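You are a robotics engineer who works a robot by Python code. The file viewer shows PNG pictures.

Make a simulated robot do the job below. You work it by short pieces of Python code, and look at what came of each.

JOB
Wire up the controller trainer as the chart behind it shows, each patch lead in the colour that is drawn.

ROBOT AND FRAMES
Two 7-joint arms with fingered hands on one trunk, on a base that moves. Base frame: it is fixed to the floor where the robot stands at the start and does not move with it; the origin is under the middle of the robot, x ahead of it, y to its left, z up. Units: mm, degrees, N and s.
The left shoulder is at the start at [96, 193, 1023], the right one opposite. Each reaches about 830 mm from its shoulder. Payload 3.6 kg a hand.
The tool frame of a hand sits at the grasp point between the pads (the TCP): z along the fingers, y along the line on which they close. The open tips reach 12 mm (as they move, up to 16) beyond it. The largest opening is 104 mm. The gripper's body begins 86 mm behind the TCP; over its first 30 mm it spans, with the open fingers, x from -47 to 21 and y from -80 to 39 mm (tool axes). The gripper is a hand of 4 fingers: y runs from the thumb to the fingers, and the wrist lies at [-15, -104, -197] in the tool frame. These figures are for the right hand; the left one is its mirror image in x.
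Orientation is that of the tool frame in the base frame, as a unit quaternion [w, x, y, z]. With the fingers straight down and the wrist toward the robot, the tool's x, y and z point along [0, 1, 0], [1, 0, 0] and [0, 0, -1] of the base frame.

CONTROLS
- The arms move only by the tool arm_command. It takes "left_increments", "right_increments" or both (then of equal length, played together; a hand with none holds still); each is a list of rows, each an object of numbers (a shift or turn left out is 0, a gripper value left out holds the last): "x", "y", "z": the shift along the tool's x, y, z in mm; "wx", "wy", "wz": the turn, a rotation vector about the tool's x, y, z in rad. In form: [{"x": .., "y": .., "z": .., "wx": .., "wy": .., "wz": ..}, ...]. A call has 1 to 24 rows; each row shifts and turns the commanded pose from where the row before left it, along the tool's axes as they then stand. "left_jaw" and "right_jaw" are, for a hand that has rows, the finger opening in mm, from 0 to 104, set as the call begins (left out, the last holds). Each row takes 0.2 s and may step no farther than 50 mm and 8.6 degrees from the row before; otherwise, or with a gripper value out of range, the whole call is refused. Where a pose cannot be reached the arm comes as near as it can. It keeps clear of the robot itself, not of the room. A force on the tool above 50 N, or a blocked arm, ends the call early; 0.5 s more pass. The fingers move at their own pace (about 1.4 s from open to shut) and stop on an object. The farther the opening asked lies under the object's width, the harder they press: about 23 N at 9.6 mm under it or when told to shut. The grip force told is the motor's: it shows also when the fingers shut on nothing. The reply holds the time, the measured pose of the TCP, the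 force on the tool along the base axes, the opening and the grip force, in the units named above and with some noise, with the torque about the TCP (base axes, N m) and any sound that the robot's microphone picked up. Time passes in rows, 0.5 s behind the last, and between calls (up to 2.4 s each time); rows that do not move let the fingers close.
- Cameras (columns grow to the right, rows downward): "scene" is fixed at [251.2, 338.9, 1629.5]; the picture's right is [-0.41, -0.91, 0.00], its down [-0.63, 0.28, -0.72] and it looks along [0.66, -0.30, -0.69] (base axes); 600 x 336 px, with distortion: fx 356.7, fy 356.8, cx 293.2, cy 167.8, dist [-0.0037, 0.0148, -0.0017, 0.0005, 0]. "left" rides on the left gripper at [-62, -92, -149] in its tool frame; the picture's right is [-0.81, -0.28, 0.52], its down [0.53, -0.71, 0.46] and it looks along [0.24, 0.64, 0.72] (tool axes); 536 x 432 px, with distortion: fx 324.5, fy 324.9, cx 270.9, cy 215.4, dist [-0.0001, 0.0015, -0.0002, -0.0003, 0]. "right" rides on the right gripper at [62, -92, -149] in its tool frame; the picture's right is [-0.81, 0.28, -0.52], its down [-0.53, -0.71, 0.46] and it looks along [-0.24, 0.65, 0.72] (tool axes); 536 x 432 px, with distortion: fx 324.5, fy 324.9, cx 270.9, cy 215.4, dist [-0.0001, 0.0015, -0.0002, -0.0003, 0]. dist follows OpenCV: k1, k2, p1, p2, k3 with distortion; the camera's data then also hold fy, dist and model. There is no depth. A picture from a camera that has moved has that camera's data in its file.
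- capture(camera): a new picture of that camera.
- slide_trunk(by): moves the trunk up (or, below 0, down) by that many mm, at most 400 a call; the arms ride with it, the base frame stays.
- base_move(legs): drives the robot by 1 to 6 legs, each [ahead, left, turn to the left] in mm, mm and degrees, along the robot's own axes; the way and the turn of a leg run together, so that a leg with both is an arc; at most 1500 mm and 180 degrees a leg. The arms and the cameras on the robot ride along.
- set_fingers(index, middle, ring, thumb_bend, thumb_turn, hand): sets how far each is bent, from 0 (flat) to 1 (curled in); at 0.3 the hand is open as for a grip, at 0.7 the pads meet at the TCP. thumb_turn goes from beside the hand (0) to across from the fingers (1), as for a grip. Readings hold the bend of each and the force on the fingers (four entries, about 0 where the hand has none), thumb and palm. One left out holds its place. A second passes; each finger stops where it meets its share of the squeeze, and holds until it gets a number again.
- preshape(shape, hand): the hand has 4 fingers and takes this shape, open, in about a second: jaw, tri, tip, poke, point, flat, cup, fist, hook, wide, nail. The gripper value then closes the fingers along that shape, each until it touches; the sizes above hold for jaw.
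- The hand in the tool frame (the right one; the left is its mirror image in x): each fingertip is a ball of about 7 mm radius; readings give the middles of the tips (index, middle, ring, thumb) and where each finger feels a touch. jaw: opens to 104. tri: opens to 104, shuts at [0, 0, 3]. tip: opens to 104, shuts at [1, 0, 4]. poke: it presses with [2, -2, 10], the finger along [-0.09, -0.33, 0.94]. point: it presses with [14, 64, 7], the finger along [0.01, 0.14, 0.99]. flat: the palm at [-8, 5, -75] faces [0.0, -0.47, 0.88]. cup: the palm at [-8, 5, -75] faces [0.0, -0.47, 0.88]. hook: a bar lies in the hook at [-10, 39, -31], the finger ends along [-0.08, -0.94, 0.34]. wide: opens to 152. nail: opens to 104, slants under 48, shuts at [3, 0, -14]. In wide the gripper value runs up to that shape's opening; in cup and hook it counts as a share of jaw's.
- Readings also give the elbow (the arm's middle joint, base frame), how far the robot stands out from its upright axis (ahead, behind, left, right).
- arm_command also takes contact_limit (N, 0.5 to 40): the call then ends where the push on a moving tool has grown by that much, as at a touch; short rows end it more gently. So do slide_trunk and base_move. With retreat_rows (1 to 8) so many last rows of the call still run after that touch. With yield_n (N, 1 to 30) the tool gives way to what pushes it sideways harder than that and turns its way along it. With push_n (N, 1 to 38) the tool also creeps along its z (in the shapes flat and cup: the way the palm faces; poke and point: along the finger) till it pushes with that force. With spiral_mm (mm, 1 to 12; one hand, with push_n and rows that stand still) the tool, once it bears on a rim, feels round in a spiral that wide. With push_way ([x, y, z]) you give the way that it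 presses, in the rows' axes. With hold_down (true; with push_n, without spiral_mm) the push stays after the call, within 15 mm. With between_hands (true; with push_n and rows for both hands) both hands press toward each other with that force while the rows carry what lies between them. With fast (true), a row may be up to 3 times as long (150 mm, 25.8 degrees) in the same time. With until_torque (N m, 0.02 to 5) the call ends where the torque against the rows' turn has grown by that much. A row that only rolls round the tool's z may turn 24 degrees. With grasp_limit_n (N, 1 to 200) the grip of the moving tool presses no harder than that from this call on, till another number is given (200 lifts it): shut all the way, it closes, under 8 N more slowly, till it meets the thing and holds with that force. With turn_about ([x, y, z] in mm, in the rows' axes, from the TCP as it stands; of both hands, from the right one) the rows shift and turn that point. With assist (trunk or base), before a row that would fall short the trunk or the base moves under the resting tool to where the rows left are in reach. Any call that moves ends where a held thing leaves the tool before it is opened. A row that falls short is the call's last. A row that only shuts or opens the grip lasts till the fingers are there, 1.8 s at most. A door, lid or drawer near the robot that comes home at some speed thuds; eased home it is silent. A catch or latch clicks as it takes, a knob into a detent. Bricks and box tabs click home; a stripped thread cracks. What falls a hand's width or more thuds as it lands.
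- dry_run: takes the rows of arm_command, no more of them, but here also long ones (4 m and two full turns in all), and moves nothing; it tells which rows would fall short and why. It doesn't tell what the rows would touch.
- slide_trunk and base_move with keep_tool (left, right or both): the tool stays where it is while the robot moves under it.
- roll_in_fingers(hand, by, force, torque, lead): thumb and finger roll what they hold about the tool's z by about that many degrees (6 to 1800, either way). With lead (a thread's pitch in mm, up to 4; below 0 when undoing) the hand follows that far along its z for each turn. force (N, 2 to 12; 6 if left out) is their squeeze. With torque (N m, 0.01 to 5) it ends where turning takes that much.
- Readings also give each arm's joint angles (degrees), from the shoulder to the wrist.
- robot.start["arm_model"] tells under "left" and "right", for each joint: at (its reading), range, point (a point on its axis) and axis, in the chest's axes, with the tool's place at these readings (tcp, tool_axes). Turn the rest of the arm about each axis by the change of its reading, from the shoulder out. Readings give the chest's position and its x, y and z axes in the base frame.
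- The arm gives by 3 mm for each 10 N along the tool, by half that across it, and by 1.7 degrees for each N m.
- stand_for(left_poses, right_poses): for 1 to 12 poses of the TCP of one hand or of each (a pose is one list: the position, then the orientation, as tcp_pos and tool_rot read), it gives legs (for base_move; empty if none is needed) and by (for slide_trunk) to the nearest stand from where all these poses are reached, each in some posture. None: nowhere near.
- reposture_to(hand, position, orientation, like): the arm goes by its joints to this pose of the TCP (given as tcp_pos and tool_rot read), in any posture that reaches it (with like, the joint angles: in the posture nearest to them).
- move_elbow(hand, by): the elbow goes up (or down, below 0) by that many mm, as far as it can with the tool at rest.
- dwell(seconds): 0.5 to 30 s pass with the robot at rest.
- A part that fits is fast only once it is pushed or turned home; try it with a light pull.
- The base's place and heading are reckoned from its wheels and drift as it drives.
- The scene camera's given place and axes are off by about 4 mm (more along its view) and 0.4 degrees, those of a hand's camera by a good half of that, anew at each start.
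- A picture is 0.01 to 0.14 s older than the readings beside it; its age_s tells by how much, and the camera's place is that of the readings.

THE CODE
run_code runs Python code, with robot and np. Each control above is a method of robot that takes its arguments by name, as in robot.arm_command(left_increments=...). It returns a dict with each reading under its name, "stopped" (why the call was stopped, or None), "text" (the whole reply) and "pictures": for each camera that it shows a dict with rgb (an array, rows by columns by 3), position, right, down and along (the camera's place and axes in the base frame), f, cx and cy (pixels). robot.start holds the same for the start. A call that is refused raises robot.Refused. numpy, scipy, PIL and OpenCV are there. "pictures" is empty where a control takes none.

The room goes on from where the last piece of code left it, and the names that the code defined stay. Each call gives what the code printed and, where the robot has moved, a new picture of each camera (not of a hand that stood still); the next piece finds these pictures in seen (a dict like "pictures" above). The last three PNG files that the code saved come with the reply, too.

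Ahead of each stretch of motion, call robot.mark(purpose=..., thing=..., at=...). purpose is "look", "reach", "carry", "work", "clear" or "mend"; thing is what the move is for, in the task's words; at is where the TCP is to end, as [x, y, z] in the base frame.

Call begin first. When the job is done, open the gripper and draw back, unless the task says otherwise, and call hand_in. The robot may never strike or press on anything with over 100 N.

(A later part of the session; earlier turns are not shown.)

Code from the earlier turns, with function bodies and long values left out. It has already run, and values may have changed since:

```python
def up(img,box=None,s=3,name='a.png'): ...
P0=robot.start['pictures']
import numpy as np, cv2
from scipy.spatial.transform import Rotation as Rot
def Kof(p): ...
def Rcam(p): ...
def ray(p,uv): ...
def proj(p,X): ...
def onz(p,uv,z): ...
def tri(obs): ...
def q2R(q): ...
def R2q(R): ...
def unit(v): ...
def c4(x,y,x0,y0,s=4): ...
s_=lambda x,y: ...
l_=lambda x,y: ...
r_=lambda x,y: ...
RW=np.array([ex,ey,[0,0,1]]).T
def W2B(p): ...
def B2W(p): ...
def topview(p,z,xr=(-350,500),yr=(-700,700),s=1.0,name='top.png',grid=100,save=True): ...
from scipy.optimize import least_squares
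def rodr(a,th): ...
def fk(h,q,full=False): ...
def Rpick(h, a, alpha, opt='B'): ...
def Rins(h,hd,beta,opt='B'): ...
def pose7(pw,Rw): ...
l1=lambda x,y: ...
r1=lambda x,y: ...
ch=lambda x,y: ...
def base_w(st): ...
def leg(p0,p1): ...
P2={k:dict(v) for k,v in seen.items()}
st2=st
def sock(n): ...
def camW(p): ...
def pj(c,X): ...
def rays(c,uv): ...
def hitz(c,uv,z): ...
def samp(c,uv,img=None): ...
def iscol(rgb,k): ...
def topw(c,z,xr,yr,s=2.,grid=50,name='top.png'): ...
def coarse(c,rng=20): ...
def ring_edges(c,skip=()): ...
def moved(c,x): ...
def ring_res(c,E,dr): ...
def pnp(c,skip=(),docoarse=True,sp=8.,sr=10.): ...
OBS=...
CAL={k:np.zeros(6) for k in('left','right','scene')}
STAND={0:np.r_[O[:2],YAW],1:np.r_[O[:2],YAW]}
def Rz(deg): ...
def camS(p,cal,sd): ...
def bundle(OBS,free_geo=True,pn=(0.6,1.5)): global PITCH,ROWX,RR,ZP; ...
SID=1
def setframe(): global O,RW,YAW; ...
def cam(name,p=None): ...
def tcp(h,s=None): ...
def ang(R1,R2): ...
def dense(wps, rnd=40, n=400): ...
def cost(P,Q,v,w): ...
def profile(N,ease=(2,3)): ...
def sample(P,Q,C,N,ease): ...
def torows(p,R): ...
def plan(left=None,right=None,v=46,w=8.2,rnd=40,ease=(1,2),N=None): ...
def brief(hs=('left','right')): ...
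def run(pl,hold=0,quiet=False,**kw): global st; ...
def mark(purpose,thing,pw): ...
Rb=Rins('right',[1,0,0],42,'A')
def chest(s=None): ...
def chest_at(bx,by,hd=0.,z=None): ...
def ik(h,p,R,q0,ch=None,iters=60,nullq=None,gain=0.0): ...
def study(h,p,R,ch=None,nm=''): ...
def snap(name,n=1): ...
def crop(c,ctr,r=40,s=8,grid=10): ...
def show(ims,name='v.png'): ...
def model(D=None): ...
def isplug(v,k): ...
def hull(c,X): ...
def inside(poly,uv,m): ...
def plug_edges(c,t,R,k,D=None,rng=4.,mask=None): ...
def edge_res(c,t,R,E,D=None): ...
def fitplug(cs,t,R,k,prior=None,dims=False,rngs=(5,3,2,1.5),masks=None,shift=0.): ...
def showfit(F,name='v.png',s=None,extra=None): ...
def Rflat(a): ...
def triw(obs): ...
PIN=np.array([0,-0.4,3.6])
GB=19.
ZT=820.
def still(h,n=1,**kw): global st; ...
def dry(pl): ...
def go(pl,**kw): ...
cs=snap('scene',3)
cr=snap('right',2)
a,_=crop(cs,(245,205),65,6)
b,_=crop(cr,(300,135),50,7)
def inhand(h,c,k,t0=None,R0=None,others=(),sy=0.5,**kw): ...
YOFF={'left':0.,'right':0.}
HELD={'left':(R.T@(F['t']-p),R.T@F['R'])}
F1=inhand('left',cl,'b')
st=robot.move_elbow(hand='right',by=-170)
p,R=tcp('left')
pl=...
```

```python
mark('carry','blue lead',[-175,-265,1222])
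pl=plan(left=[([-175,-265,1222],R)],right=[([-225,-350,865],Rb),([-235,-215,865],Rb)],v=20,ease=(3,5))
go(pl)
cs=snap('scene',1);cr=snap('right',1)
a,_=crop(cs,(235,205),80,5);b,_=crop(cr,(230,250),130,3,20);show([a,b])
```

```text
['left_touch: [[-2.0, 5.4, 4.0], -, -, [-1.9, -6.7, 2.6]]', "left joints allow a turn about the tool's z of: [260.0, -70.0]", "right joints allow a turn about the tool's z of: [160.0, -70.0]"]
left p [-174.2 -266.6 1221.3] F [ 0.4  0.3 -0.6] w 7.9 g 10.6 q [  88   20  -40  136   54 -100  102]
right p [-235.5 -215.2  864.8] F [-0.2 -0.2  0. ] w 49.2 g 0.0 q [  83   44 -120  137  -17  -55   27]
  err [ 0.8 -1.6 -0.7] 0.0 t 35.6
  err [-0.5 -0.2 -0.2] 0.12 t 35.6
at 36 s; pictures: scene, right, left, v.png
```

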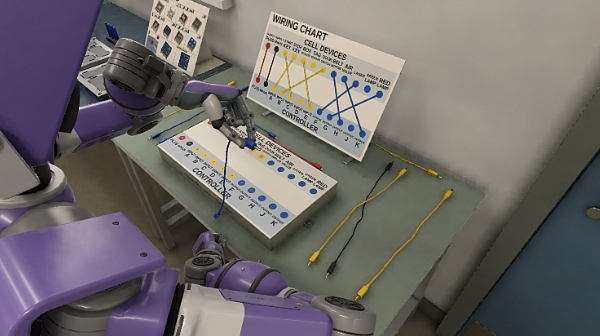

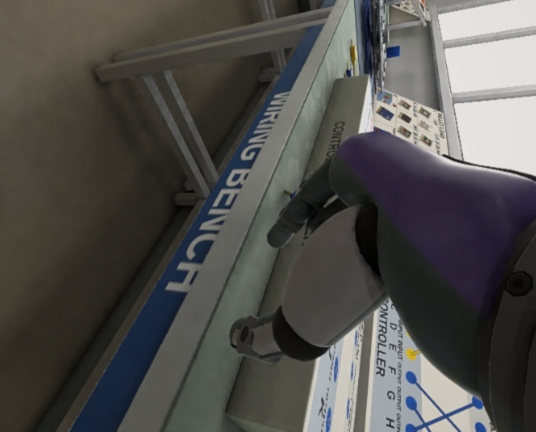

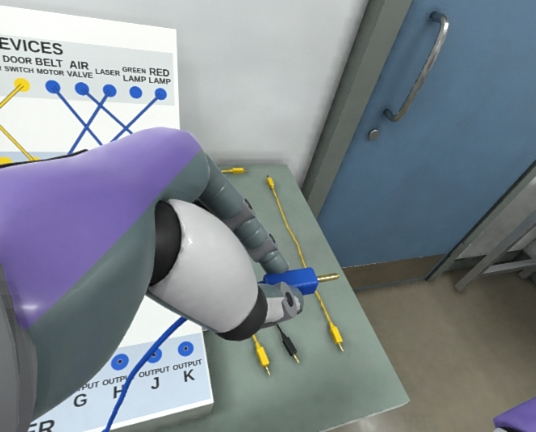

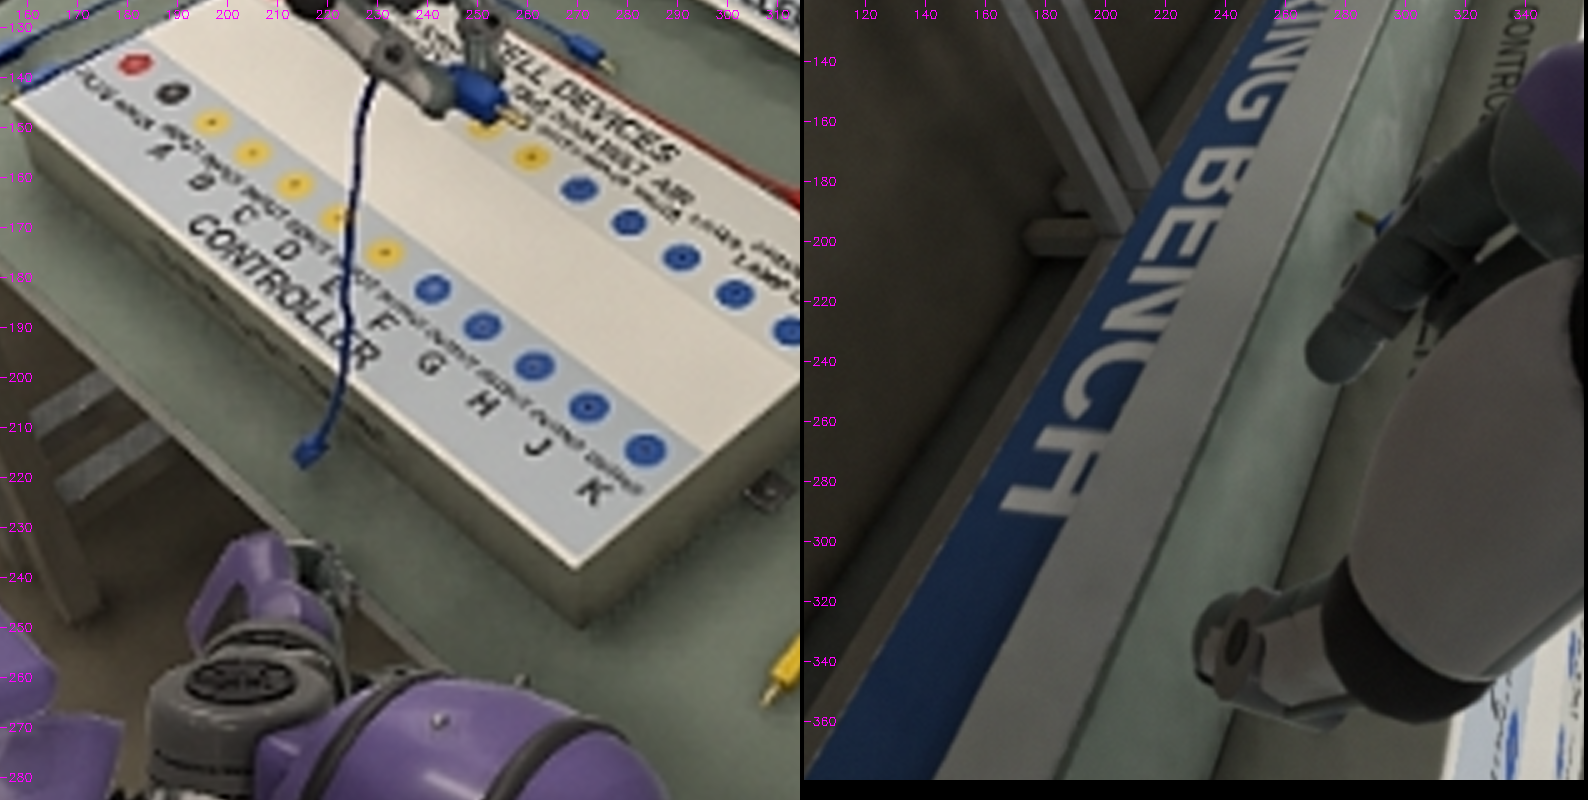

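```python
tip=hitz(cr,(283.3,190.3),ZT+0.5);print(tip,pj(cs,tip))
print(triw([(cr,(293,194.5)),(cs,(215,217))]))
for z in(850,860,870): print(z,hitz(cs,(218.5,212.5),z))
for uv in[(222,206),(224,190),(224,170),(227,150)]:
    d=rays(cs,uv);print(cs['pos']+d*(-174-cs['pos'][0])/d[0])
```

```text
[-169.62  -65.89  820.5 ] [214.41 216.79]
(array([-174.84,  -78.72,  835.4 ]), [0.3, 0.3])
850 [-163.6   -84.14  850.  ]
860 [-167.71  -91.74  860.  ]
870 [-171.81  -99.33  870.  ]
[-174.   -129.3   923.59]
[-174.   -154.59 1003.4 ]
[-174.   -171.2  1081.38]
[-174.   -196.82 1155.51]
at 36 s; pictures: none, as the robot has not moved
```

```python
p,R=tcp('left')
mark('carry','blue lead',[-175,-255,1252])
go(plan(left=[([-175,-255,1252],R)],v=4,ease=(1,4)))
ims=[]
for i in range(2):
    cr=snap('right',1);ims.append(crop(cr,(250,250),90,4,20)[0])
cs=snap('scene',1);show([crop(cs,(235,215),45,8)[0]]+ims[:1])
```

```text
['left_touch: [[-2.2, 4.9, 4.2], -, -, [-1.6, -6.2, 3.8]]', "left joints allow a turn about the tool's z of: [260.0, -120.0]"]
left p [-175.3 -254.4 1253.6] F [ 0.2 -0.1 -0.3] w 7.9 g 10.4 q [ 94  23 -39 134  61 -99 104]
  err [-0.3  0.6  1.6] 0.0 t 38.4
at 39 s; pictures: scene, left, v.png
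```

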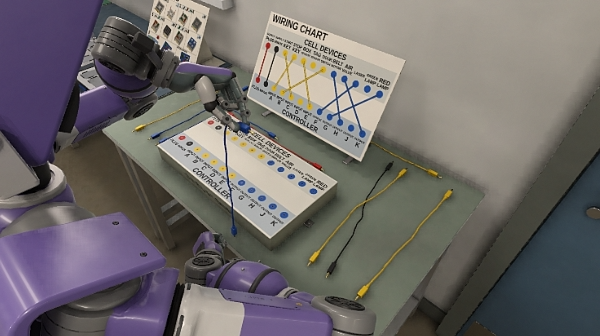

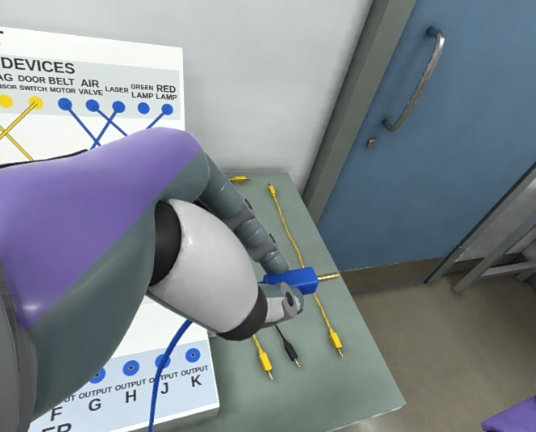

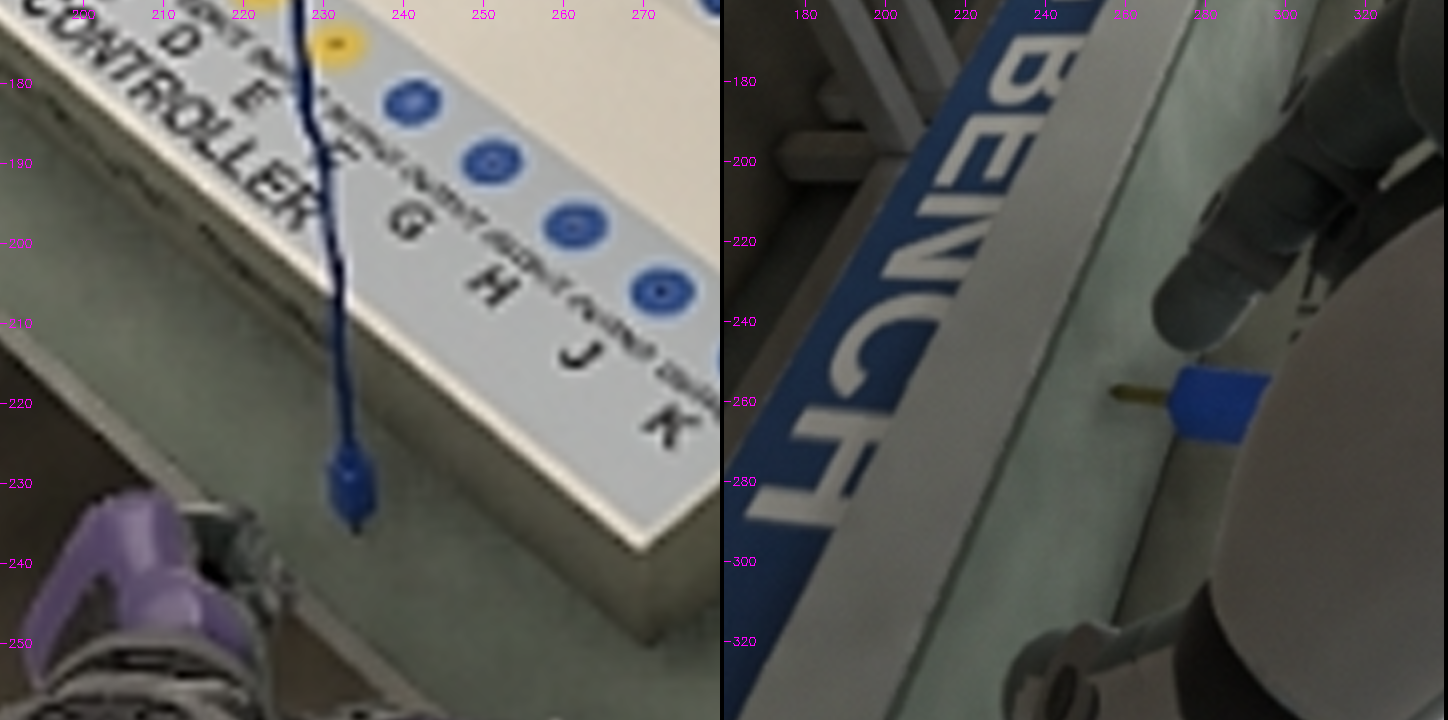

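```python
cr2=snap('right',3);cs2=snap('scene',3)
print(triw([(cr,(256,257.5)),(cs,(234.2,236.3))]),hitz(cr,(256,257.5),ZT+0.3))
def bright(c,g): d=dict(c);d['rgb']=np.clip(c['rgb'].astype(float)*g,0,255).astype('u1');return d
show([crop(bright(cr,2),(275,260),35,8)[0],crop(bright(cr2,2),(275,260),35,8)[0],crop(cs2,(234,228),20,14)[0]])
```

```text
(array([-174.86, -160.  ,  821.61]), [1.2, 1.2]) [-172.15 -156.72  820.3 ]
at 39 s; pictures: v.png
```

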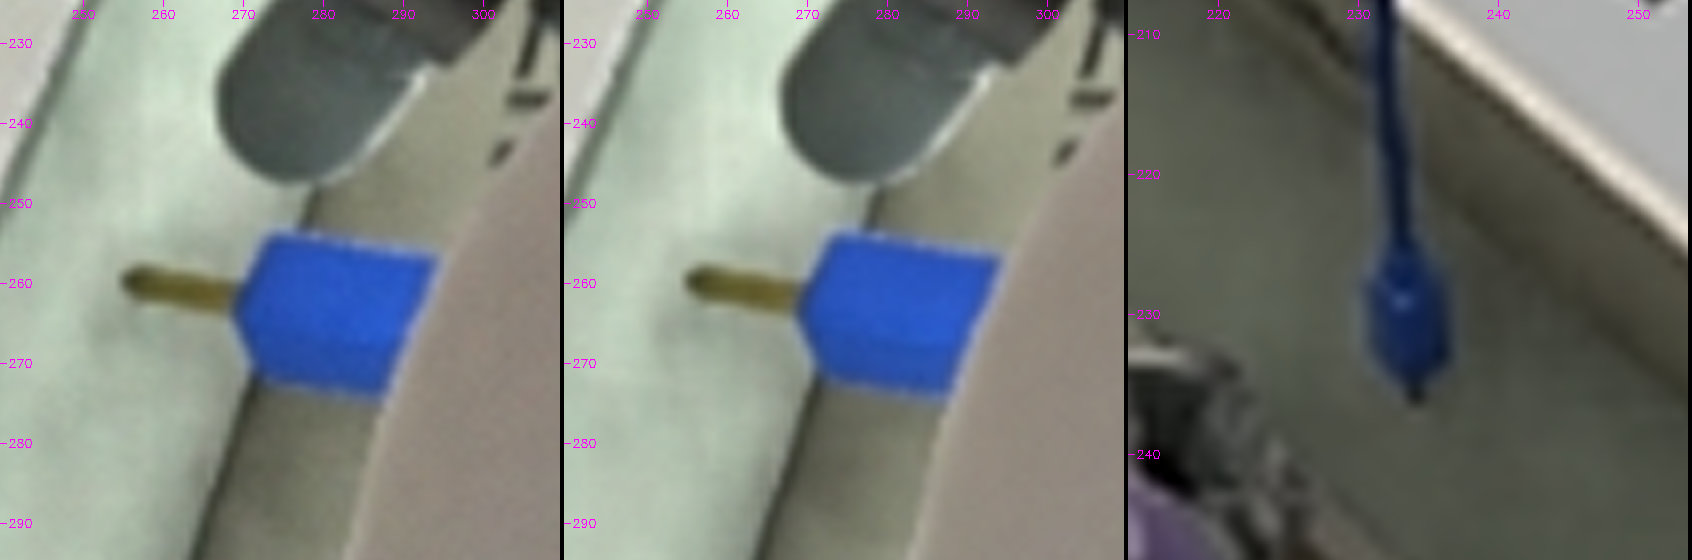

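```python
def Rup(yaw): return Rz(yaw)@np.array([[1,0,0],[0,-1,0],[0,0,-1.]])
tip,e=triw([(cr2,(255,259.5)),(cs2,(234.2,236.5))]);print(tip,e)
crb=bright(cr2,2)
for yw in(-20,0,20):
    F=fitplug([crb],tip+[0,0,17],Rup(yw),'b',prior=lambda t,R:np.r_[(t+17*R[:,2]-tip)/3,R[:2,2]/0.15])
    print(F['tip'],F['R'][:,2],np.degrees(np.arctan2(F['R'][1,0],F['R'][0,0])),F['n'],F['nall'])
showfit(F)
```

```text
[-175.1  -161.4   821.65] [0.4, 0.4]
[-176.66 -161.9   819.79] [-0.18 -0.03 -0.98] -31.751054080154574 [58] [62]
[-176.39 -161.71  820.35] [-0.12  0.02 -0.99] 9.99217184324963 [60] [63]
[-176.34 -161.68  820.33] [-0.12  0.02 -0.99] 10.099642831557922 [60] [63]
at 39 s; pictures: v.png
```

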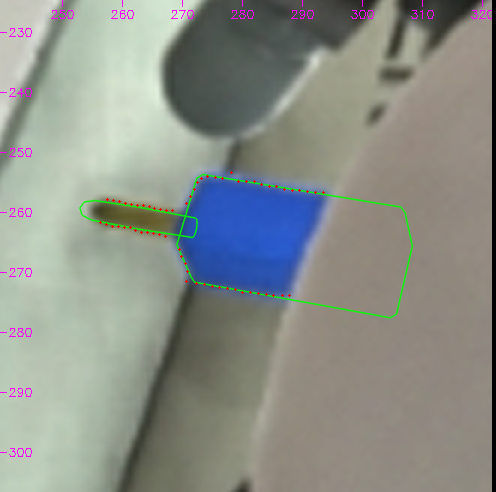

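```python
Rb=Rz(10)@Rins('right',[1,0,0],42,'A')
g=F['t']-GB*unit(F['R'][:,2]+[0,0,-1]);p_g=g-Rb@PIN;print(g,p_g)
mark('reach','second plug of the blue lead',p_g)
go(plan(right=[(p_g+[-40,-12,2],Rb),(p_g+[-6,-1,0],Rb)],v=20,rnd=20),right_jaw=44)
cr3=snap('right',3)
F=fitplug([bright(cr3,1.6),crb],F['t'],F['R'],'b',prior=lambda t,R:np.r_[(t+17*R[:,2]-tip)/3,R[:2,2]/0.3],shift=0.5)
print(F['tip'],F['R'][:,2],np.degrees(np.arctan2(F['R'][1,0],F['R'][0,0])),F['n'],F['nall'],F['off']);showfit(F)
```

```text
[-173.1  -162.23  856.17] [-175.54 -162.25  858.84]
['left_touch: [[-2.3, 4.8, 4.3], -, -, [-2.8, -7.5, 2.2]]', "right joints allow a turn about the tool's z of: [170.0, -50.0]"]
right p [-181.1 -161.9  858.7] F [-0.3 -0.6  0.3] w 44.5 g 0.1 q [  91   35 -119  123   -7  -40   24]
  err [ 0.4  1.4 -0.1] 0.13 t 40.9
[-169.79 -158.21  818.1 ] [-0.02  0.07 -1.  ] 5.020270119369148 [94, 51] [122, 60] [[-0.38  0.46  0.3 ]
 [ 0.23 -0.55 -0.2 ]]
at 41 s; pictures: scene, right, v.png
```

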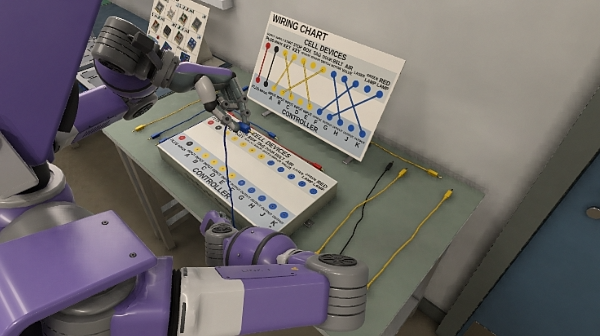

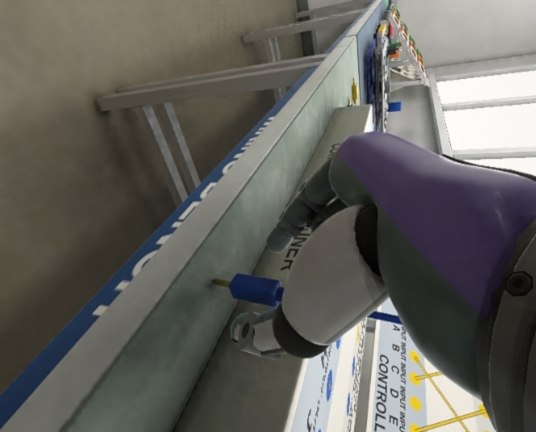

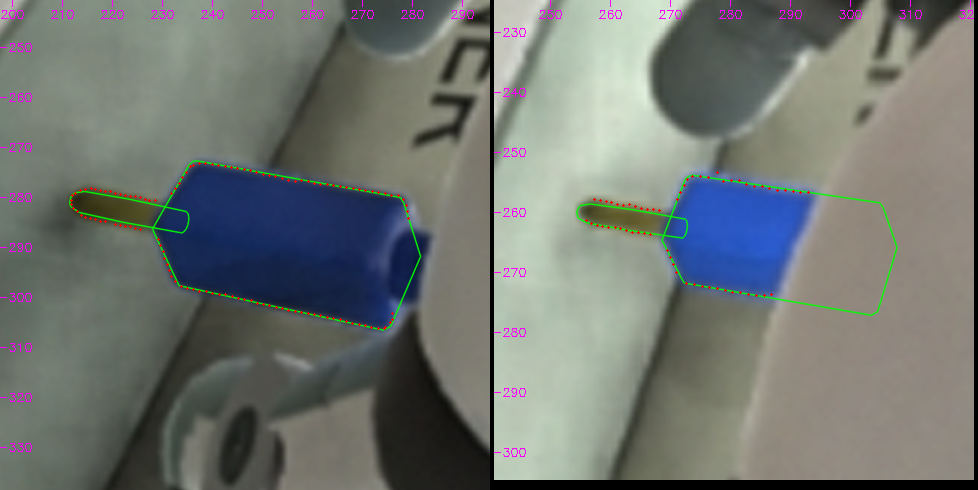

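```python
ZP=882.4
POBS=[]
def norm_img(c):
    g=235/np.percentile(c['rgb'].max(-1),99);return bright(c,g) if g>1.15 else c
def addobs(c,sid=None,docoarse=False,skip=()):
    sid=(SID if c['name']!='scene' else 0) if sid is None else sid
    r=pnp(c,skip,docoarse,sp=10,sr=15)
    if r is None: print('no rings');return None
    E=r['E'];f=lambda x:ring_res(moved(r,x),E,np.zeros(4));r0=f(np.zeros(6));ok=np.abs(r0)<0.6
    J=np.stack([(f(np.eye(6)[i]*0.05)-r0)/0.05 for i in range(6)],1)[ok]/0.5
    w,V=np.linalg.eigh(J.T@J);Sq=(V*np.sqrt(np.maximum(w,0))).T
    POBS.append(dict(name=c['name'],sid=sid,p={k:v for k,v in c['p'].items() if k!='rgb'},pos=r['pos']-[0,0,ZP],R=r['R'],S=Sq,n=len(E)))
    return r
def graph(pn=(0.5,1.5),verbose=True,only=None):
    global ZP
    ob=[o for o in POBS if only is None or o['sid']==only];sids=sorted({o['sid'] for o in ob})
    for o in ob:
        if 'Wt' not in o:
            C=np.linalg.inv(o['S'].T@o['S']+1e-6*np.eye(6))+np.diag(np.r_[[pn[0]**2]*3,[pn[1]**2]*3]);o['Wt']=np.linalg.cholesky(np.linalg.inv(C)).T
    def un(x):
        if only is not None: return ZP,CAL,{only:x}
        return x[0],{k:x[1+6*i:7+6*i] for i,k in enumerate(('left','right','scene'))},{s:x[19+3*i:22+3*i] for i,s in enumerate(sids)}
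    def f(x):
        zp,cal,sd=un(x);res=[]
        for o in ob:
            c=camS(o['p'],cal[o['name']],sd[o['sid']]);res.append(o['Wt']@np.r_[c['pos']-o['pos']-[0,0,zp],Rot.from_matrix(c['R']@o['R'].T).as_rotvec()*1e3])
        if only is None: res+=[cal[k]/np.r_[[2.0]*3,[3.5]*3] for k in('left','right')]+[cal['scene']/np.r_[4,4,7,6,6,6]]+[[(zp-ZPM[0])/ZPM[1]]]
        return np.concatenate(res)
    x0=STAND[only] if only is not None else np.r_[ZP,CAL['left'],CAL['right'],CAL['scene'],np.concatenate([STAND[s] for s in sids])]
    r=least_squares(f,x0,x_scale='jac',loss='soft_l1',f_scale=2);zp,cal,sd=un(r.x);ZP=zp;CAL.update({k:np.array(v) for k,v in cal.items()});STAND.update({k:np.array(v) for k,v in sd.items()});setframe()
    if verbose:
        sig=np.sqrt(np.diag(np.linalg.inv(r.jac.T@r.jac)))
        if only is None: print('ZP',zp,sig[0],'\n',cal,'\n',sig[1:13])
        print({k:v for k,v in sd.items() if k==SID},'chi',[round(float(np.linalg.norm(r.fun[6*i:6*i+6])),1) for i in range(len(ob))][-14:])
ZPM=(880.,3.)
for cn,s,p,E in OBS:
    c=camS(p,CAL[cn],STAND[s]);c['name']=cn;c['p']=p;addobs(c,s)
cl=snap('left',2)
for c in(cl,F1['cs'][0],cs2):
    r=addobs(c);print(None if r is None else (len(r['E']),r['x'][:6]))
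graph()
recam=lambda c:cam(c['name'],c['p'])
def refresh(c): d=recam(c);d['rgb']=c['rgb'];return d
cr2,cr3,cs2=map(recam,(cr2,cr3,cs2))
print(triw([(cr2,(255,259.5)),(cs2,(234.2,236.5))]),triw([(cr3,(211.5,280.5)),(cs2,(234.2,236.5))]))
F=fitplug([bright(cr3,1.6),bright(cr2,2),cs2],F['t'],F['R'],'b',prior=lambda t,R:np.r_[R[:2,2]/0.3],shift=0.7,dims=True,rngs=(3,2,1.5,1.5))
print(F['tip'],F['R'][:,2],np.degrees(np.arctan2(F['R'][1,0],F['R'][0,0])),F['n'],F['nall'],F['off'],F['D']);showfit(F)
```

```text
(4, array([ 0.89, -3.  ,  0.87, -0.84, -1.96,  0.02]))
no rings
None
(24, array([-0.18, -1.56,  0.53,  0.87, -0.31,  0.45]))
ZP 879.5364329195629 1.1579571617683106 
 {'left': array([ 0.5 ,  1.73,  5.26,  2.12, -0.62,  2.95]), 'right': array([ 0.5 ,  0.1 , -0.34, -2.61, -0.78, -1.09]), 'scene': array([ 0.51,  1.09, -6.62,  7.34,  2.17,  2.76])} 
 [1.13 1.35 1.47 1.17 1.19 1.43 1.28 1.36 1.46 1.53 1.7  1.77]
{1: array([1065.59,  140.88,  -68.65])} chi [0.2, 1.0, 3.2, 1.6, 1.3, 1.4, 1.2, 0.2]
(array([-175.73, -163.32,  820.82]), [0.1, 0.1]) (array([-175.9 , -164.92,  821.87]), [0.9, 0.9])
[-174.63 -163.62  820.59] [ 0.05  0.12 -0.99] -2.532474167865954 [118, 58, 5] [119, 59, 5] [[-0.71  0.7  -0.22]
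 [ 0.47 -0.54  0.23]
 [ 0.25 -0.16 -0.01]] {'hw': np.float64(5.439955640146489), 'LB': np.float64(28.90679373658944), 'LP': np.float64(16.680468101757025), 'rp': np.float64(1.8367874110443765)}
at 41 s; pictures: v.png
```

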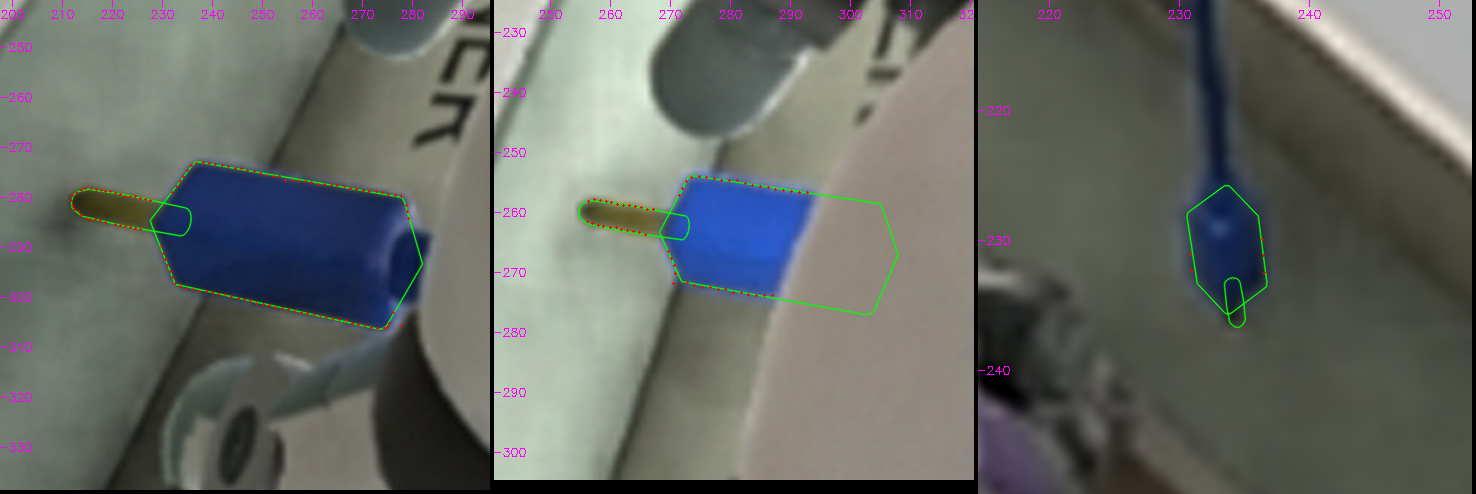

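```python
DIM=dict(hw=5.55,LB=29.,LP=16.6,rp=1.7)
Rb=Rz(4)@Rins('right',[1,0,0],42,'A')
g=np.array([-174.5,-166.,856.5]);p_g=g-Rb@PIN;print(tcp('right')[0],p_g)
go(plan(right=[(p_g,Rb)],v=8,ease=(0,1)))
still('right',1,right_jaw=0)
cr4=snap('right',3)
p,R=tcp('right');HELD['right']=(R.T@(F['t']-p),R.T@F['R'])
G=inhand('right',bright(cr4,1.6),'b',sy=1.0);showfit(G)
```

```text
[-181.39 -163.25  858.7 ] [-176.93 -165.77  859.18]
['left_touch: [[-1.6, 5.2, 4.5], -, -, [-2.0, -7.3, 3.2]]', "right joints allow a turn about the tool's z of: [180.0, -50.0]"]
right p [-176.9 -166.   859.5] F [-0.3 -0.1 -1.7] w 44.5 g 0.1 q [  89   34 -118  124   -7  -46   27]
  err [ 0.1 -0.2  0.3] 0.23 t 41.5
None w 8.9 g 22.8 tips [2.4, 8.5, 3.7] [-0.3, -11.2, 1.8] touch [[1.6, 5.1, 4.1], None, None, [-1.1, -5.8, 3.7]] [19.0, 0.1, 0.1, 0.0, 18.8, 0.0]
right p [-177.1 -166.   859.5] F [-0.6  0.  -0.4] w 8.9 g 22.8 q [  89   34 -118  124   -7  -46   27]
right tip in hand [22.  -7.1 30.5] beta 40.4 skew -8.8 roll 7.5 pinch in plug [ -1.9  -0.6 -18.6] [95] [103]
at 45 s; pictures: scene, right, v.png
```

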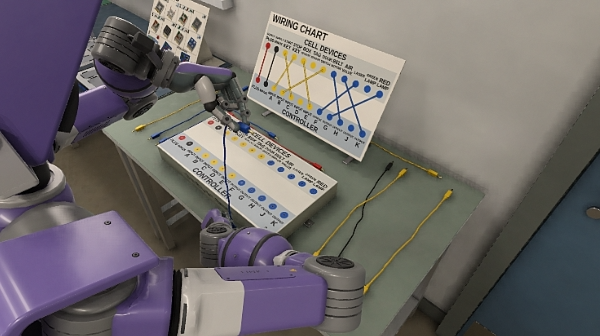

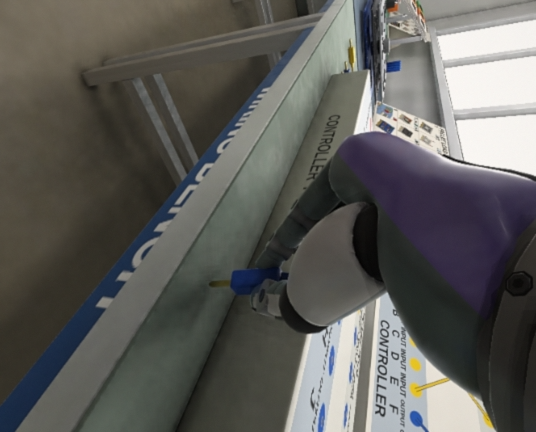

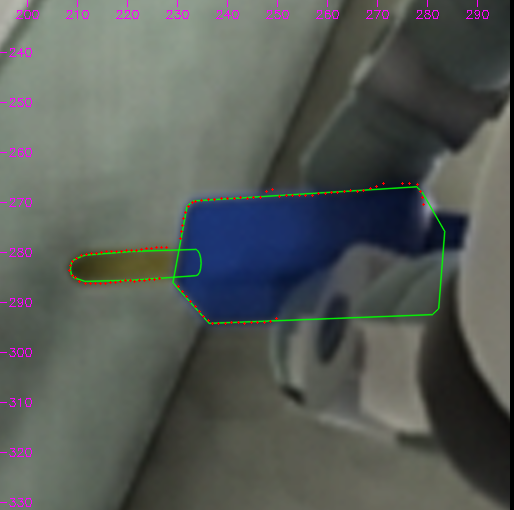

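```python
def inhand(h,c,k,others=(),sy=0.7,sa=0.07,store=True,**kw):
    p,R=tcp(h);t0,R0=HELD[h]
    tips=np.array(st[h+'_fingertips']);m=p+R@(tips[0]+tips[3])/2;n=R@unit(tips[0]-tips[3])
    def prior(t,Rp):
        d=Rp.T@(m-t);return np.array([(d[1]*np.sign(Rp[:,1]@n)-YOFF[h])/sy,d[0]/4,(Rp[:,0]@n)/(2*sa),(Rp[:,2]@n)/sa])
    F=fitplug([c]+list(others),p+R@t0,R@R0,k,prior=prior,**kw)
    F['th']=R.T@(F['t']-p);F['Rh']=R.T@F['R'];F['pinch']=F['R'].T@(m-F['t']);F['pinch'][1]*=np.sign(F['R'][:,1]@n);ax=F['Rh'][:,2]
    print(h,'tip in hand',(F['th']+ax*DIM['LP']).round(1),'beta %.1f skew %.1f (tips %.1f) roll %.1f'%(np.degrees(np.arctan2(abs(ax[0]),ax[2])),np.degrees(np.arcsin(ax[1])),np.degrees(np.arcsin(F['R'][:,2]@n)),np.degrees(np.arcsin(F['Rh'][1,0]))),'pinch in plug',F['pinch'].round(1),F['n'],F['nall'],'tipW',F['tip'].round(1),'axis',F['R'][:,2].round(3))
    if store: HELD[h]=(F['th'],F['Rh'])
    return F
def holdpose(h,tipw,yaw=0.):
    th,Rh=HELD[h];ax=Rh[:,2];R0=Rz(yaw)@Rins(h,[1,0,0],45,'A')
    a=R0@ax;v=np.cross(a,[0,0,-1.]);R=Rot.from_rotvec(unit(v)*np.arcsin(np.linalg.norm(v))).as_matrix()@R0
    return np.array(tipw,float)-R@(th+ax*DIM['LP']),R
MOUNT={}
for h in('left','right'):
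    c=snap(h);p,R=tcp(h);MOUNT[h]=(R.T@(c['pos']-p),R.T@c['R'],c)
def camat(h,p,R):
    c=dict(MOUNT[h][2]);c['pos']=p+R@MOUNT[h][0];c['R']=R@MOUNT[h][1];return c
G=inhand('right',bright(cr4,1.6),'b');GL=inhand('left',snap('left',3),'b')
pr_=holdpose('right',sock('T11')+[0,0,14]);pl_=holdpose('left',[-70,-80,1000])
print(pr_[0],pj(camat('left',*pl_),sock('T11')+[0,0,30]))
p,R=tcp('right')
pl=plan(left=[pl_],right=[(p+[0,-5,85],R),(pr_[0]+[-50,10,35],pr_[1]),pr_],v=32,w=7,ease=(2,4));print(pl['N'],dry(pl))
```

```text
right tip in hand [21.9 -6.8 31. ] beta 40.4 skew -8.9 (tips 0.3) roll 7.4 pinch in plug [ -2.4   0.3 -18.9] [96] [102] tipW [-172.3 -172.4  821.8] axis [ 0.04 -0.15 -0.99]
left tip in hand [-26.8  -3.5  27.2] beta 50.5 skew -0.6 (tips -1.7) roll 0.8 pinch in plug [  2.9   0.9 -18. ] [91] [106] tipW [-179.3 -294.  1253.4] axis [-0.02 -0.99  0.1 ]
[  56.6  -241.05  931.94] [325.56 214.25]
21 True
at 45 s; pictures: scene
```

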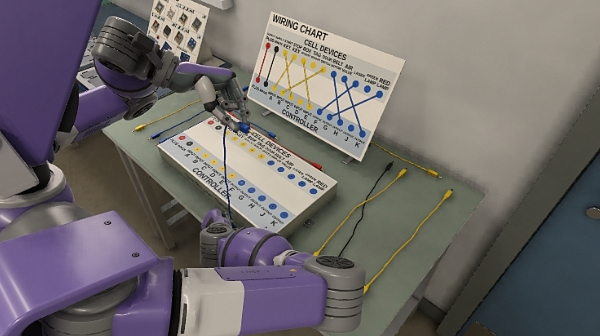

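```python
mark('carry','blue lead to RED LAMP socket',pr_[0])
run(pl)
cr=snap('right',3);cl=snap('left',3)
for c in(cr,cl):
    r=addobs(norm_img(c));print(None if r is None else (len(r['E']),r['x'][:6],r['rms']))
graph();cr=refresh(cr);cl=refresh(cl)
G=inhand('right',norm_img(cr),'b',others=[cl],shift=0.7,store=False);print(G['off'],sock('T11'));showfit(G,extra=[sock('T11')])
G1=inhand('right',norm_img(cr),'b',store=False)
```

```text
['left_touch: [[-1.8, 5.0, 3.8], -, -, [-1.5, -6.5, 2.2]]', 'right_touch: [[0.6, 5.2, 3.3], -, -, [-2.7, -5.8, 2.4]]', "left joints allow a turn about the tool's z of: [230.0, -110.0]", "right joints allow a turn about the tool's z of: [150.0, -250.0]"]
left p [ -75.   -82.  1039.2] F [0.4 0.9 0.1] w 7.3 g 10.5 q [ 72  64 -62 131  50 -39 -36]
right p [  55.2 -241.2  931.4] F [-0.3  0.2 -0.7] w 5.8 g 22.7 q [ 109   35 -120   86   22    1   20]
  err [-1.   1.   1.2] 0.23 t 49.7
  err [-1.4 -0.2 -0.5] 0.14 t 49.7
(16, array([-1.75,  1.05, -1.78,  2.12, -2.07,  0.84]), np.float64(0.2798860645533985))
(11, array([-2.45, -2.28, -0.08,  0.82, -0.21, -0.39]), np.float64(0.1089232010200304))
ZP 880.1028900040059 0.7142102303818879 
 {'left': array([-0.37,  0.36,  5.98,  2.7 , -0.34,  3.67]), 'right': array([-0.15, -0.89,  0.53, -2.25,  1.05, -0.45]), 'scene': array([-0.43, -0.2 , -5.89,  7.44,  2.76,  3.39])} 
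 [0.62 0.48 0.71 1.03 0.91 1.02 0.68 0.57 0.7  1.32 1.13 1.14]
{1: array([1066.51,  139.16,  -68.7 ])} chi [0.2, 0.9, 3.3, 1.9, 1.5, 2.0, 1.2, 0.2, 1.3, 0.6]
right tip in hand [19.8 -8.3 30.1] beta 42.8 skew -13.4 (tips -1.6) roll 8.5 pinch in plug [ -2.3  -0.1 -19.1] [94, 30] [97, 32] tipW [  57.8 -244.   894.7] axis [-0.04 -0.08 -1.  ]
[[ 0.39  0.36  0.03]
 [-0.44 -0.47 -0.02]] [  60.  -242.   880.1]
right tip in hand [20.5 -9.2 29. ] beta 43.6 skew -13.9 (tips -1.9) roll 9.6 pinch in plug [ -1.3   0.5 -18.9] [92] [96] tipW [  56.5 -244.9  895. ] axis [-0.06 -0.09 -0.99]
at 50 s; pictures: scene, right, left, v.png
```

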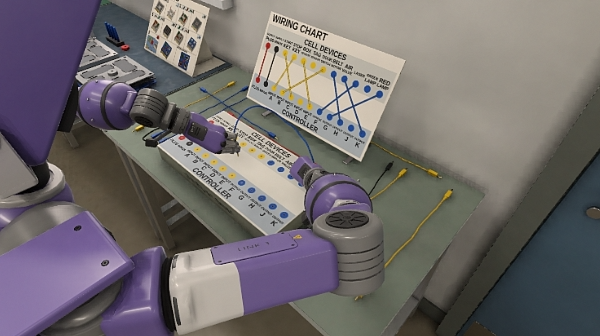

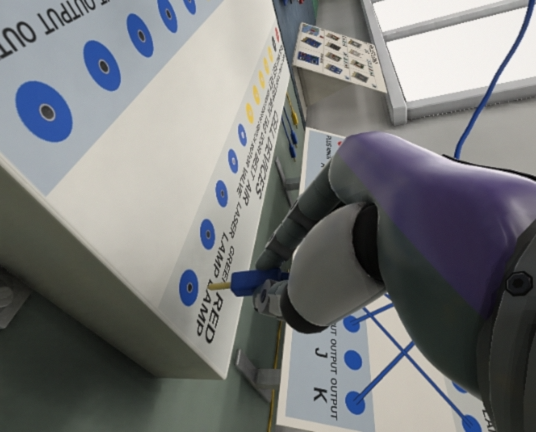

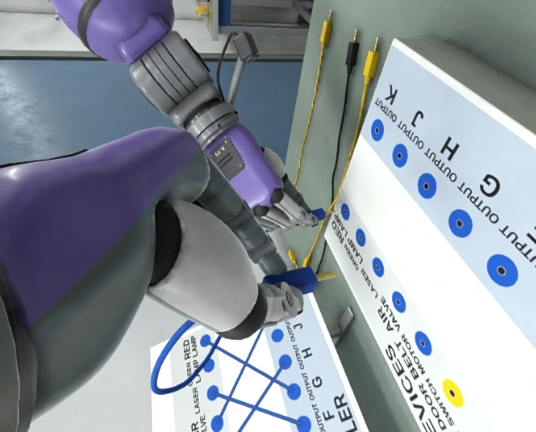

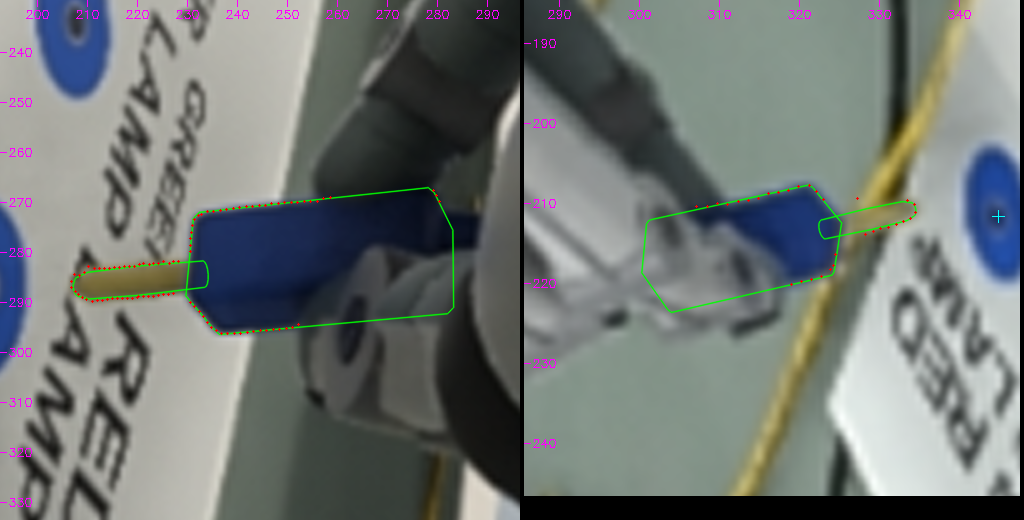

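```python
def locate(h,k,sn,other=None,n=3,add=True,name='v.png',store=True,**kw):
    c=snap(h,n);cn=norm_img(c);cP=pnp(cn,docoarse=False,sp=1.0,sr=2.5)
    if add: addobs(cn)
    M=c['R']@cP['R'].T;tonom=lambda X:c['pos']+M@(np.array(X)-cP['pos'])
    oth=[]
    if other:
        o=norm_img(snap(other,n));oP=pnp(o,docoarse=False,sp=1.0,sr=2.5)
        if oP is not None:
            if add: addobs(o)
            o=dict(o);o['pos']=tonom(oP['pos']);o['R']=M@oP['R']
        oth=[o];kw.setdefault('shift',0.3)
    G=inhand(h,cn,k,others=oth,store=store,**kw);s=tonom(sock(sn));G['s']=s
    print('  rings',len(cP['E']),'own ring seen',sn in [e[0] for e in cP['E']],'rms %.2f'%cP['rms'],'socket shift',(s-sock(sn)).round(1),'tip-socket',(G['tip']-s).round(2),'tilt %.1f'%np.degrees(np.arccos(-G['R'][2,2])))
    if name: showfit(G,name,extra=[s])
    return G
G=locate('right','b','T11',other='left',add=False,name=None)
tg=holdpose('right',G['s']+[0,0,4])
mark('work','blue plug into RED LAMP socket',tg[0]-[0,0,20])
go(plan(right=[tg],v=6,w=2.5,ease=(0,1)))
G1=locate('right','b','T11',store=False,name=None)
G=locate('right','b','T11',other='left',add=False)
print(st['right_fingertips'])
```

```text
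right tip in hand [20.  -8.5 30. ] beta 42.9 skew -13.5 (tips -1.6) roll 8.4 pinch in plug [ -2.1   0.  -19.2] [93, 30] [96, 33] tipW [  57.6 -244.2  894.7] axis [-0.04 -0.08 -1.  ]
  rings 16 own ring seen True rms 0.28 socket shift [-0.3 -0.2  0.2] tip-socket [-2.06 -2.03 14.41] tilt 5.2
['left_touch: [[-1.3, 4.9, 4.7], -, -, [-1.3, -7.0, 3.2]]', 'right_touch: [[0.0, 6.3, 2.5], -, -, [-3.3, -6.2, 1.6]]', "right joints allow a turn about the tool's z of: [90.0, -240.0]"]
right p [  54.1 -244.4  922.5] F [ 0.2 -0.6  1.1] w 5.8 g 23.2 q [  98   38 -108   85   18    2   16]
  err [ 0.2 -2.1  1.6] 0.21 t 51.1
right tip in hand [ 24.2 -11.4  25.2] beta 47.5 skew -16.6 (tips -4.1) roll 13.8 pinch in plug [  1.6   0.3 -19.5] [79] [84] tipW [  53.5 -247.4  885.9] axis [-0.08 -0.06 -0.99]
  rings 14 own ring seen True rms 0.33 socket shift [ 0.1  0.2 -1.2] tip-socket [-6.57 -5.55  6.93] tilt 5.4
right tip in hand [21.5 -7.3 32.5] beta 43.0 skew -13.3 (tips -1.4) roll 9.9 pinch in plug [ -3.1  -1.4 -21.6] [74, 29] [84, 29] tipW [  60.5 -242.6  883.5] axis [-0.  0. -1.]
  rings 14 own ring seen True rms 0.34 socket shift [ 0.1  0.2 -1.2] tip-socket [ 0.42 -0.84  4.53] tilt 0.1
[[0.2, 9.3, 3.6], [-8.6, -2.4, -57.5], [-24.9, -4.3, -66.3], [-4.6, -10.1, 2.5]]
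at 51 s; pictures: scene, right, v.png
```

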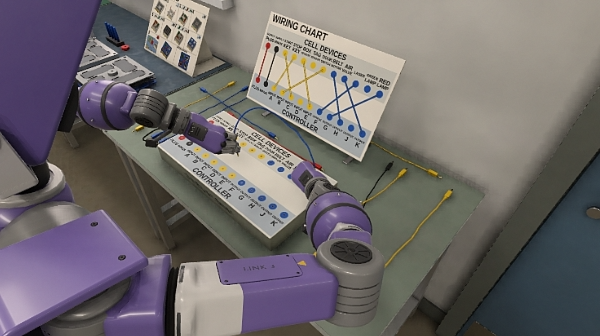

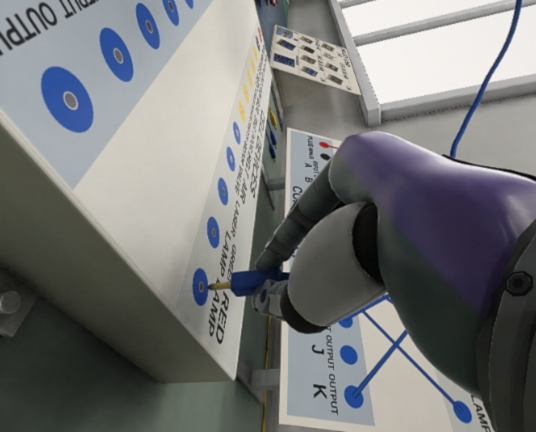

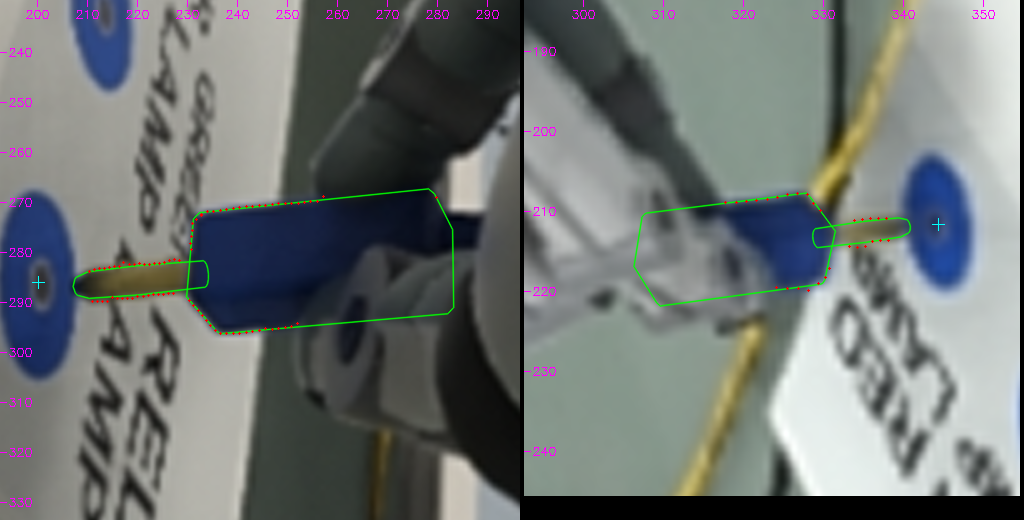

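```python
NOM={}
for h in('left','right'):
    a=[]
    for s,P in((robot.start,P0),(st2,P2)):
        R=q2R(s[h+'_tool_rot']);a.append((R.T@(P[h]['position']-np.array(s[h+'_tcp_pos'])),R.T@Rcam(P[h])))
    u,_,vt=np.linalg.svd(a[0][1]+a[1][1]);NOM[h]=((a[0][0]+a[1][0])/2,u@vt);print(h,a[0][0],a[1][0],ang(a[0][1],a[1][1]))
def tcp_from(c):
    h=c['name'];u,_,vt=np.linalg.svd(Rcam(c['p']));R=u@vt@NOM[h][1].T;return B2W(c['p']['position']-R@NOM[h][0]),RW.T@R
c=snap('right');p2,R2=tcp_from(c);p,R=tcp('right');print(p,p2,ang(R,R2),tg[0],ang(R2,tg[1]))
print(robot.capture(camera='right')['text'][:600])
```

```text
left [ -61.51  -91.89 -150.04] [ -60.31  -92.   -148.3 ] 0.19702818330329885
right [  61.62  -92.82 -149.56] [  61.56  -92.56 -149.5 ] 0.275379998692296
[  54.09 -244.35  922.5 ] [  55.69 -244.2   921.98] 0.0804459614341505 [  53.87 -242.21  920.88] 0.24589782300431698
taken
at 51 s; pictures: none, as the robot has not moved
```

```python
for h in NOM: NOM[h]=(np.array([62. if h=='right' else -62.,-92,-149]),NOM[h][1])
p,R=tcp('right');p0_=p.copy()
mark('work','blue plug into RED LAMP socket',p-[0,0,21])
run(plan(right=[(p+[0,0.4,-3],R),(p+[0,0.4,-22],R)],v=3,ease=(0,0),rnd=0),contact_limit=10)
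print('moved',tcp('right')[0]-p0_,st['right_fingertips'],st['right_wrist_torque'])
cr=snap('right',2);cl=snap('left',2);show([crop(cr,(235,285),50,6)[0],crop(cl,(335,213),25,12)[0]])
```

```text
STOPPED stopped in row 8 (right hand): the force on the tool changed by as much as was asked; the commanded pose now lies on the row's line, as far along as the tool got
['left_touch: [[-1.2, 5.2, 4.7], -, -, [-1.5, -7.2, 2.7]]', 'right_touch: [[-0.6, 6.2, 3.4], -, -, [-3.9, -4.6, 2.2]]', "right joints allow a turn about the tool's z of: [90.0, -240.0]", "stopped in row 8 (right hand): the force on the tool changed by as much as was asked; the commanded pose now lies on the row's line, as far along as the tool got"]
right p [  55.9 -242.2  907.2] F [-0.5 -0.4  2.6] w 5.9 g 23.0 q [  95   37 -106   83   17    3   14]
  err [1.8 1.8 6.7] 0.52 t 53.4
moved [  1.82   2.19 -15.3 ] [[1.2, 9.4, 3.0], [-8.6, -2.4, -57.5], [-24.9, -4.3, -66.3], [-6.5, -8.9, 2.2]] [0.05, -0.02, 0.0]
at 54 s; pictures: scene, right, v.png
```

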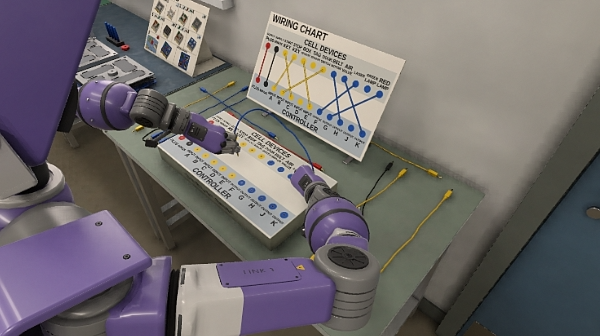

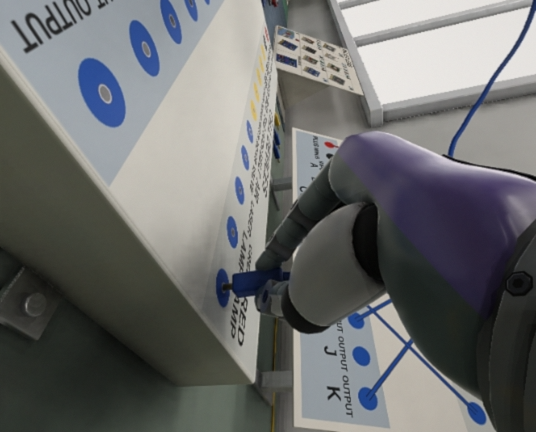

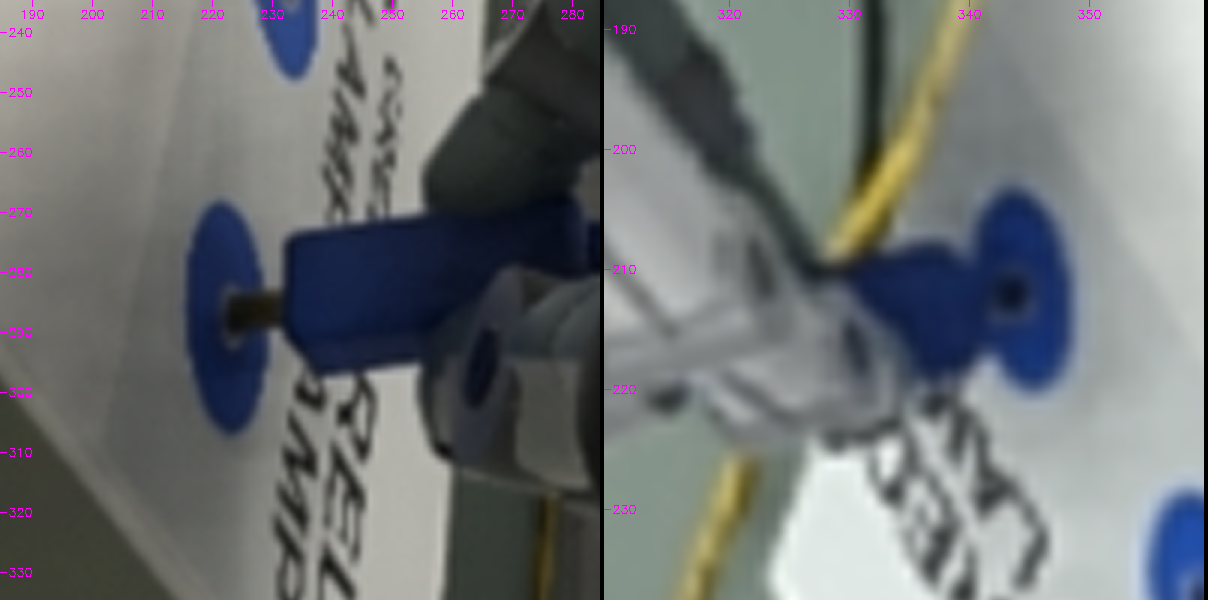

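```python
p,R=tcp('right');p0_=p.copy()
run(plan(right=[(p+[0,0,-13],R)],v=2.5,ease=(0,0),rnd=0),contact_limit=18)
print('moved',tcp('right')[0]-p0_,st['right_fingertips'],st['right_wrist_torque'])
cr=snap('right',2);cl=snap('left',2);show([crop(bright(cr,1.5),(245,285),50,6)[0],crop(cl,(335,213),25,12)[0]])
```

```text
['left_touch: [[-0.8, 5.6, 4.3], -, -, [-1.4, -7.7, 2.6]]', 'right_touch: [[0.0, 6.1, 3.2], -, -, [-7.2, -4.3, 1.3]]', "right joints allow a turn about the tool's z of: [90.0, -240.0]"]
right p [  54.7 -241.9  904.2] F [-3.4 -1.3 17. ] w 5.9 g 22.7 q [  93   37 -104   82   16    3   14]
  err [-1.2  0.2 10. ] 0.66 t 55.0
moved [-1.19  0.25 -3.  ] [[1.2, 9.4, 3.0], [-8.6, -2.4, -57.5], [-24.9, -4.3, -66.3], [-8.8, -8.4, 0.8]] [0.02, -0.11, -0.02]
at 55 s; pictures: scene, right, v.png
```

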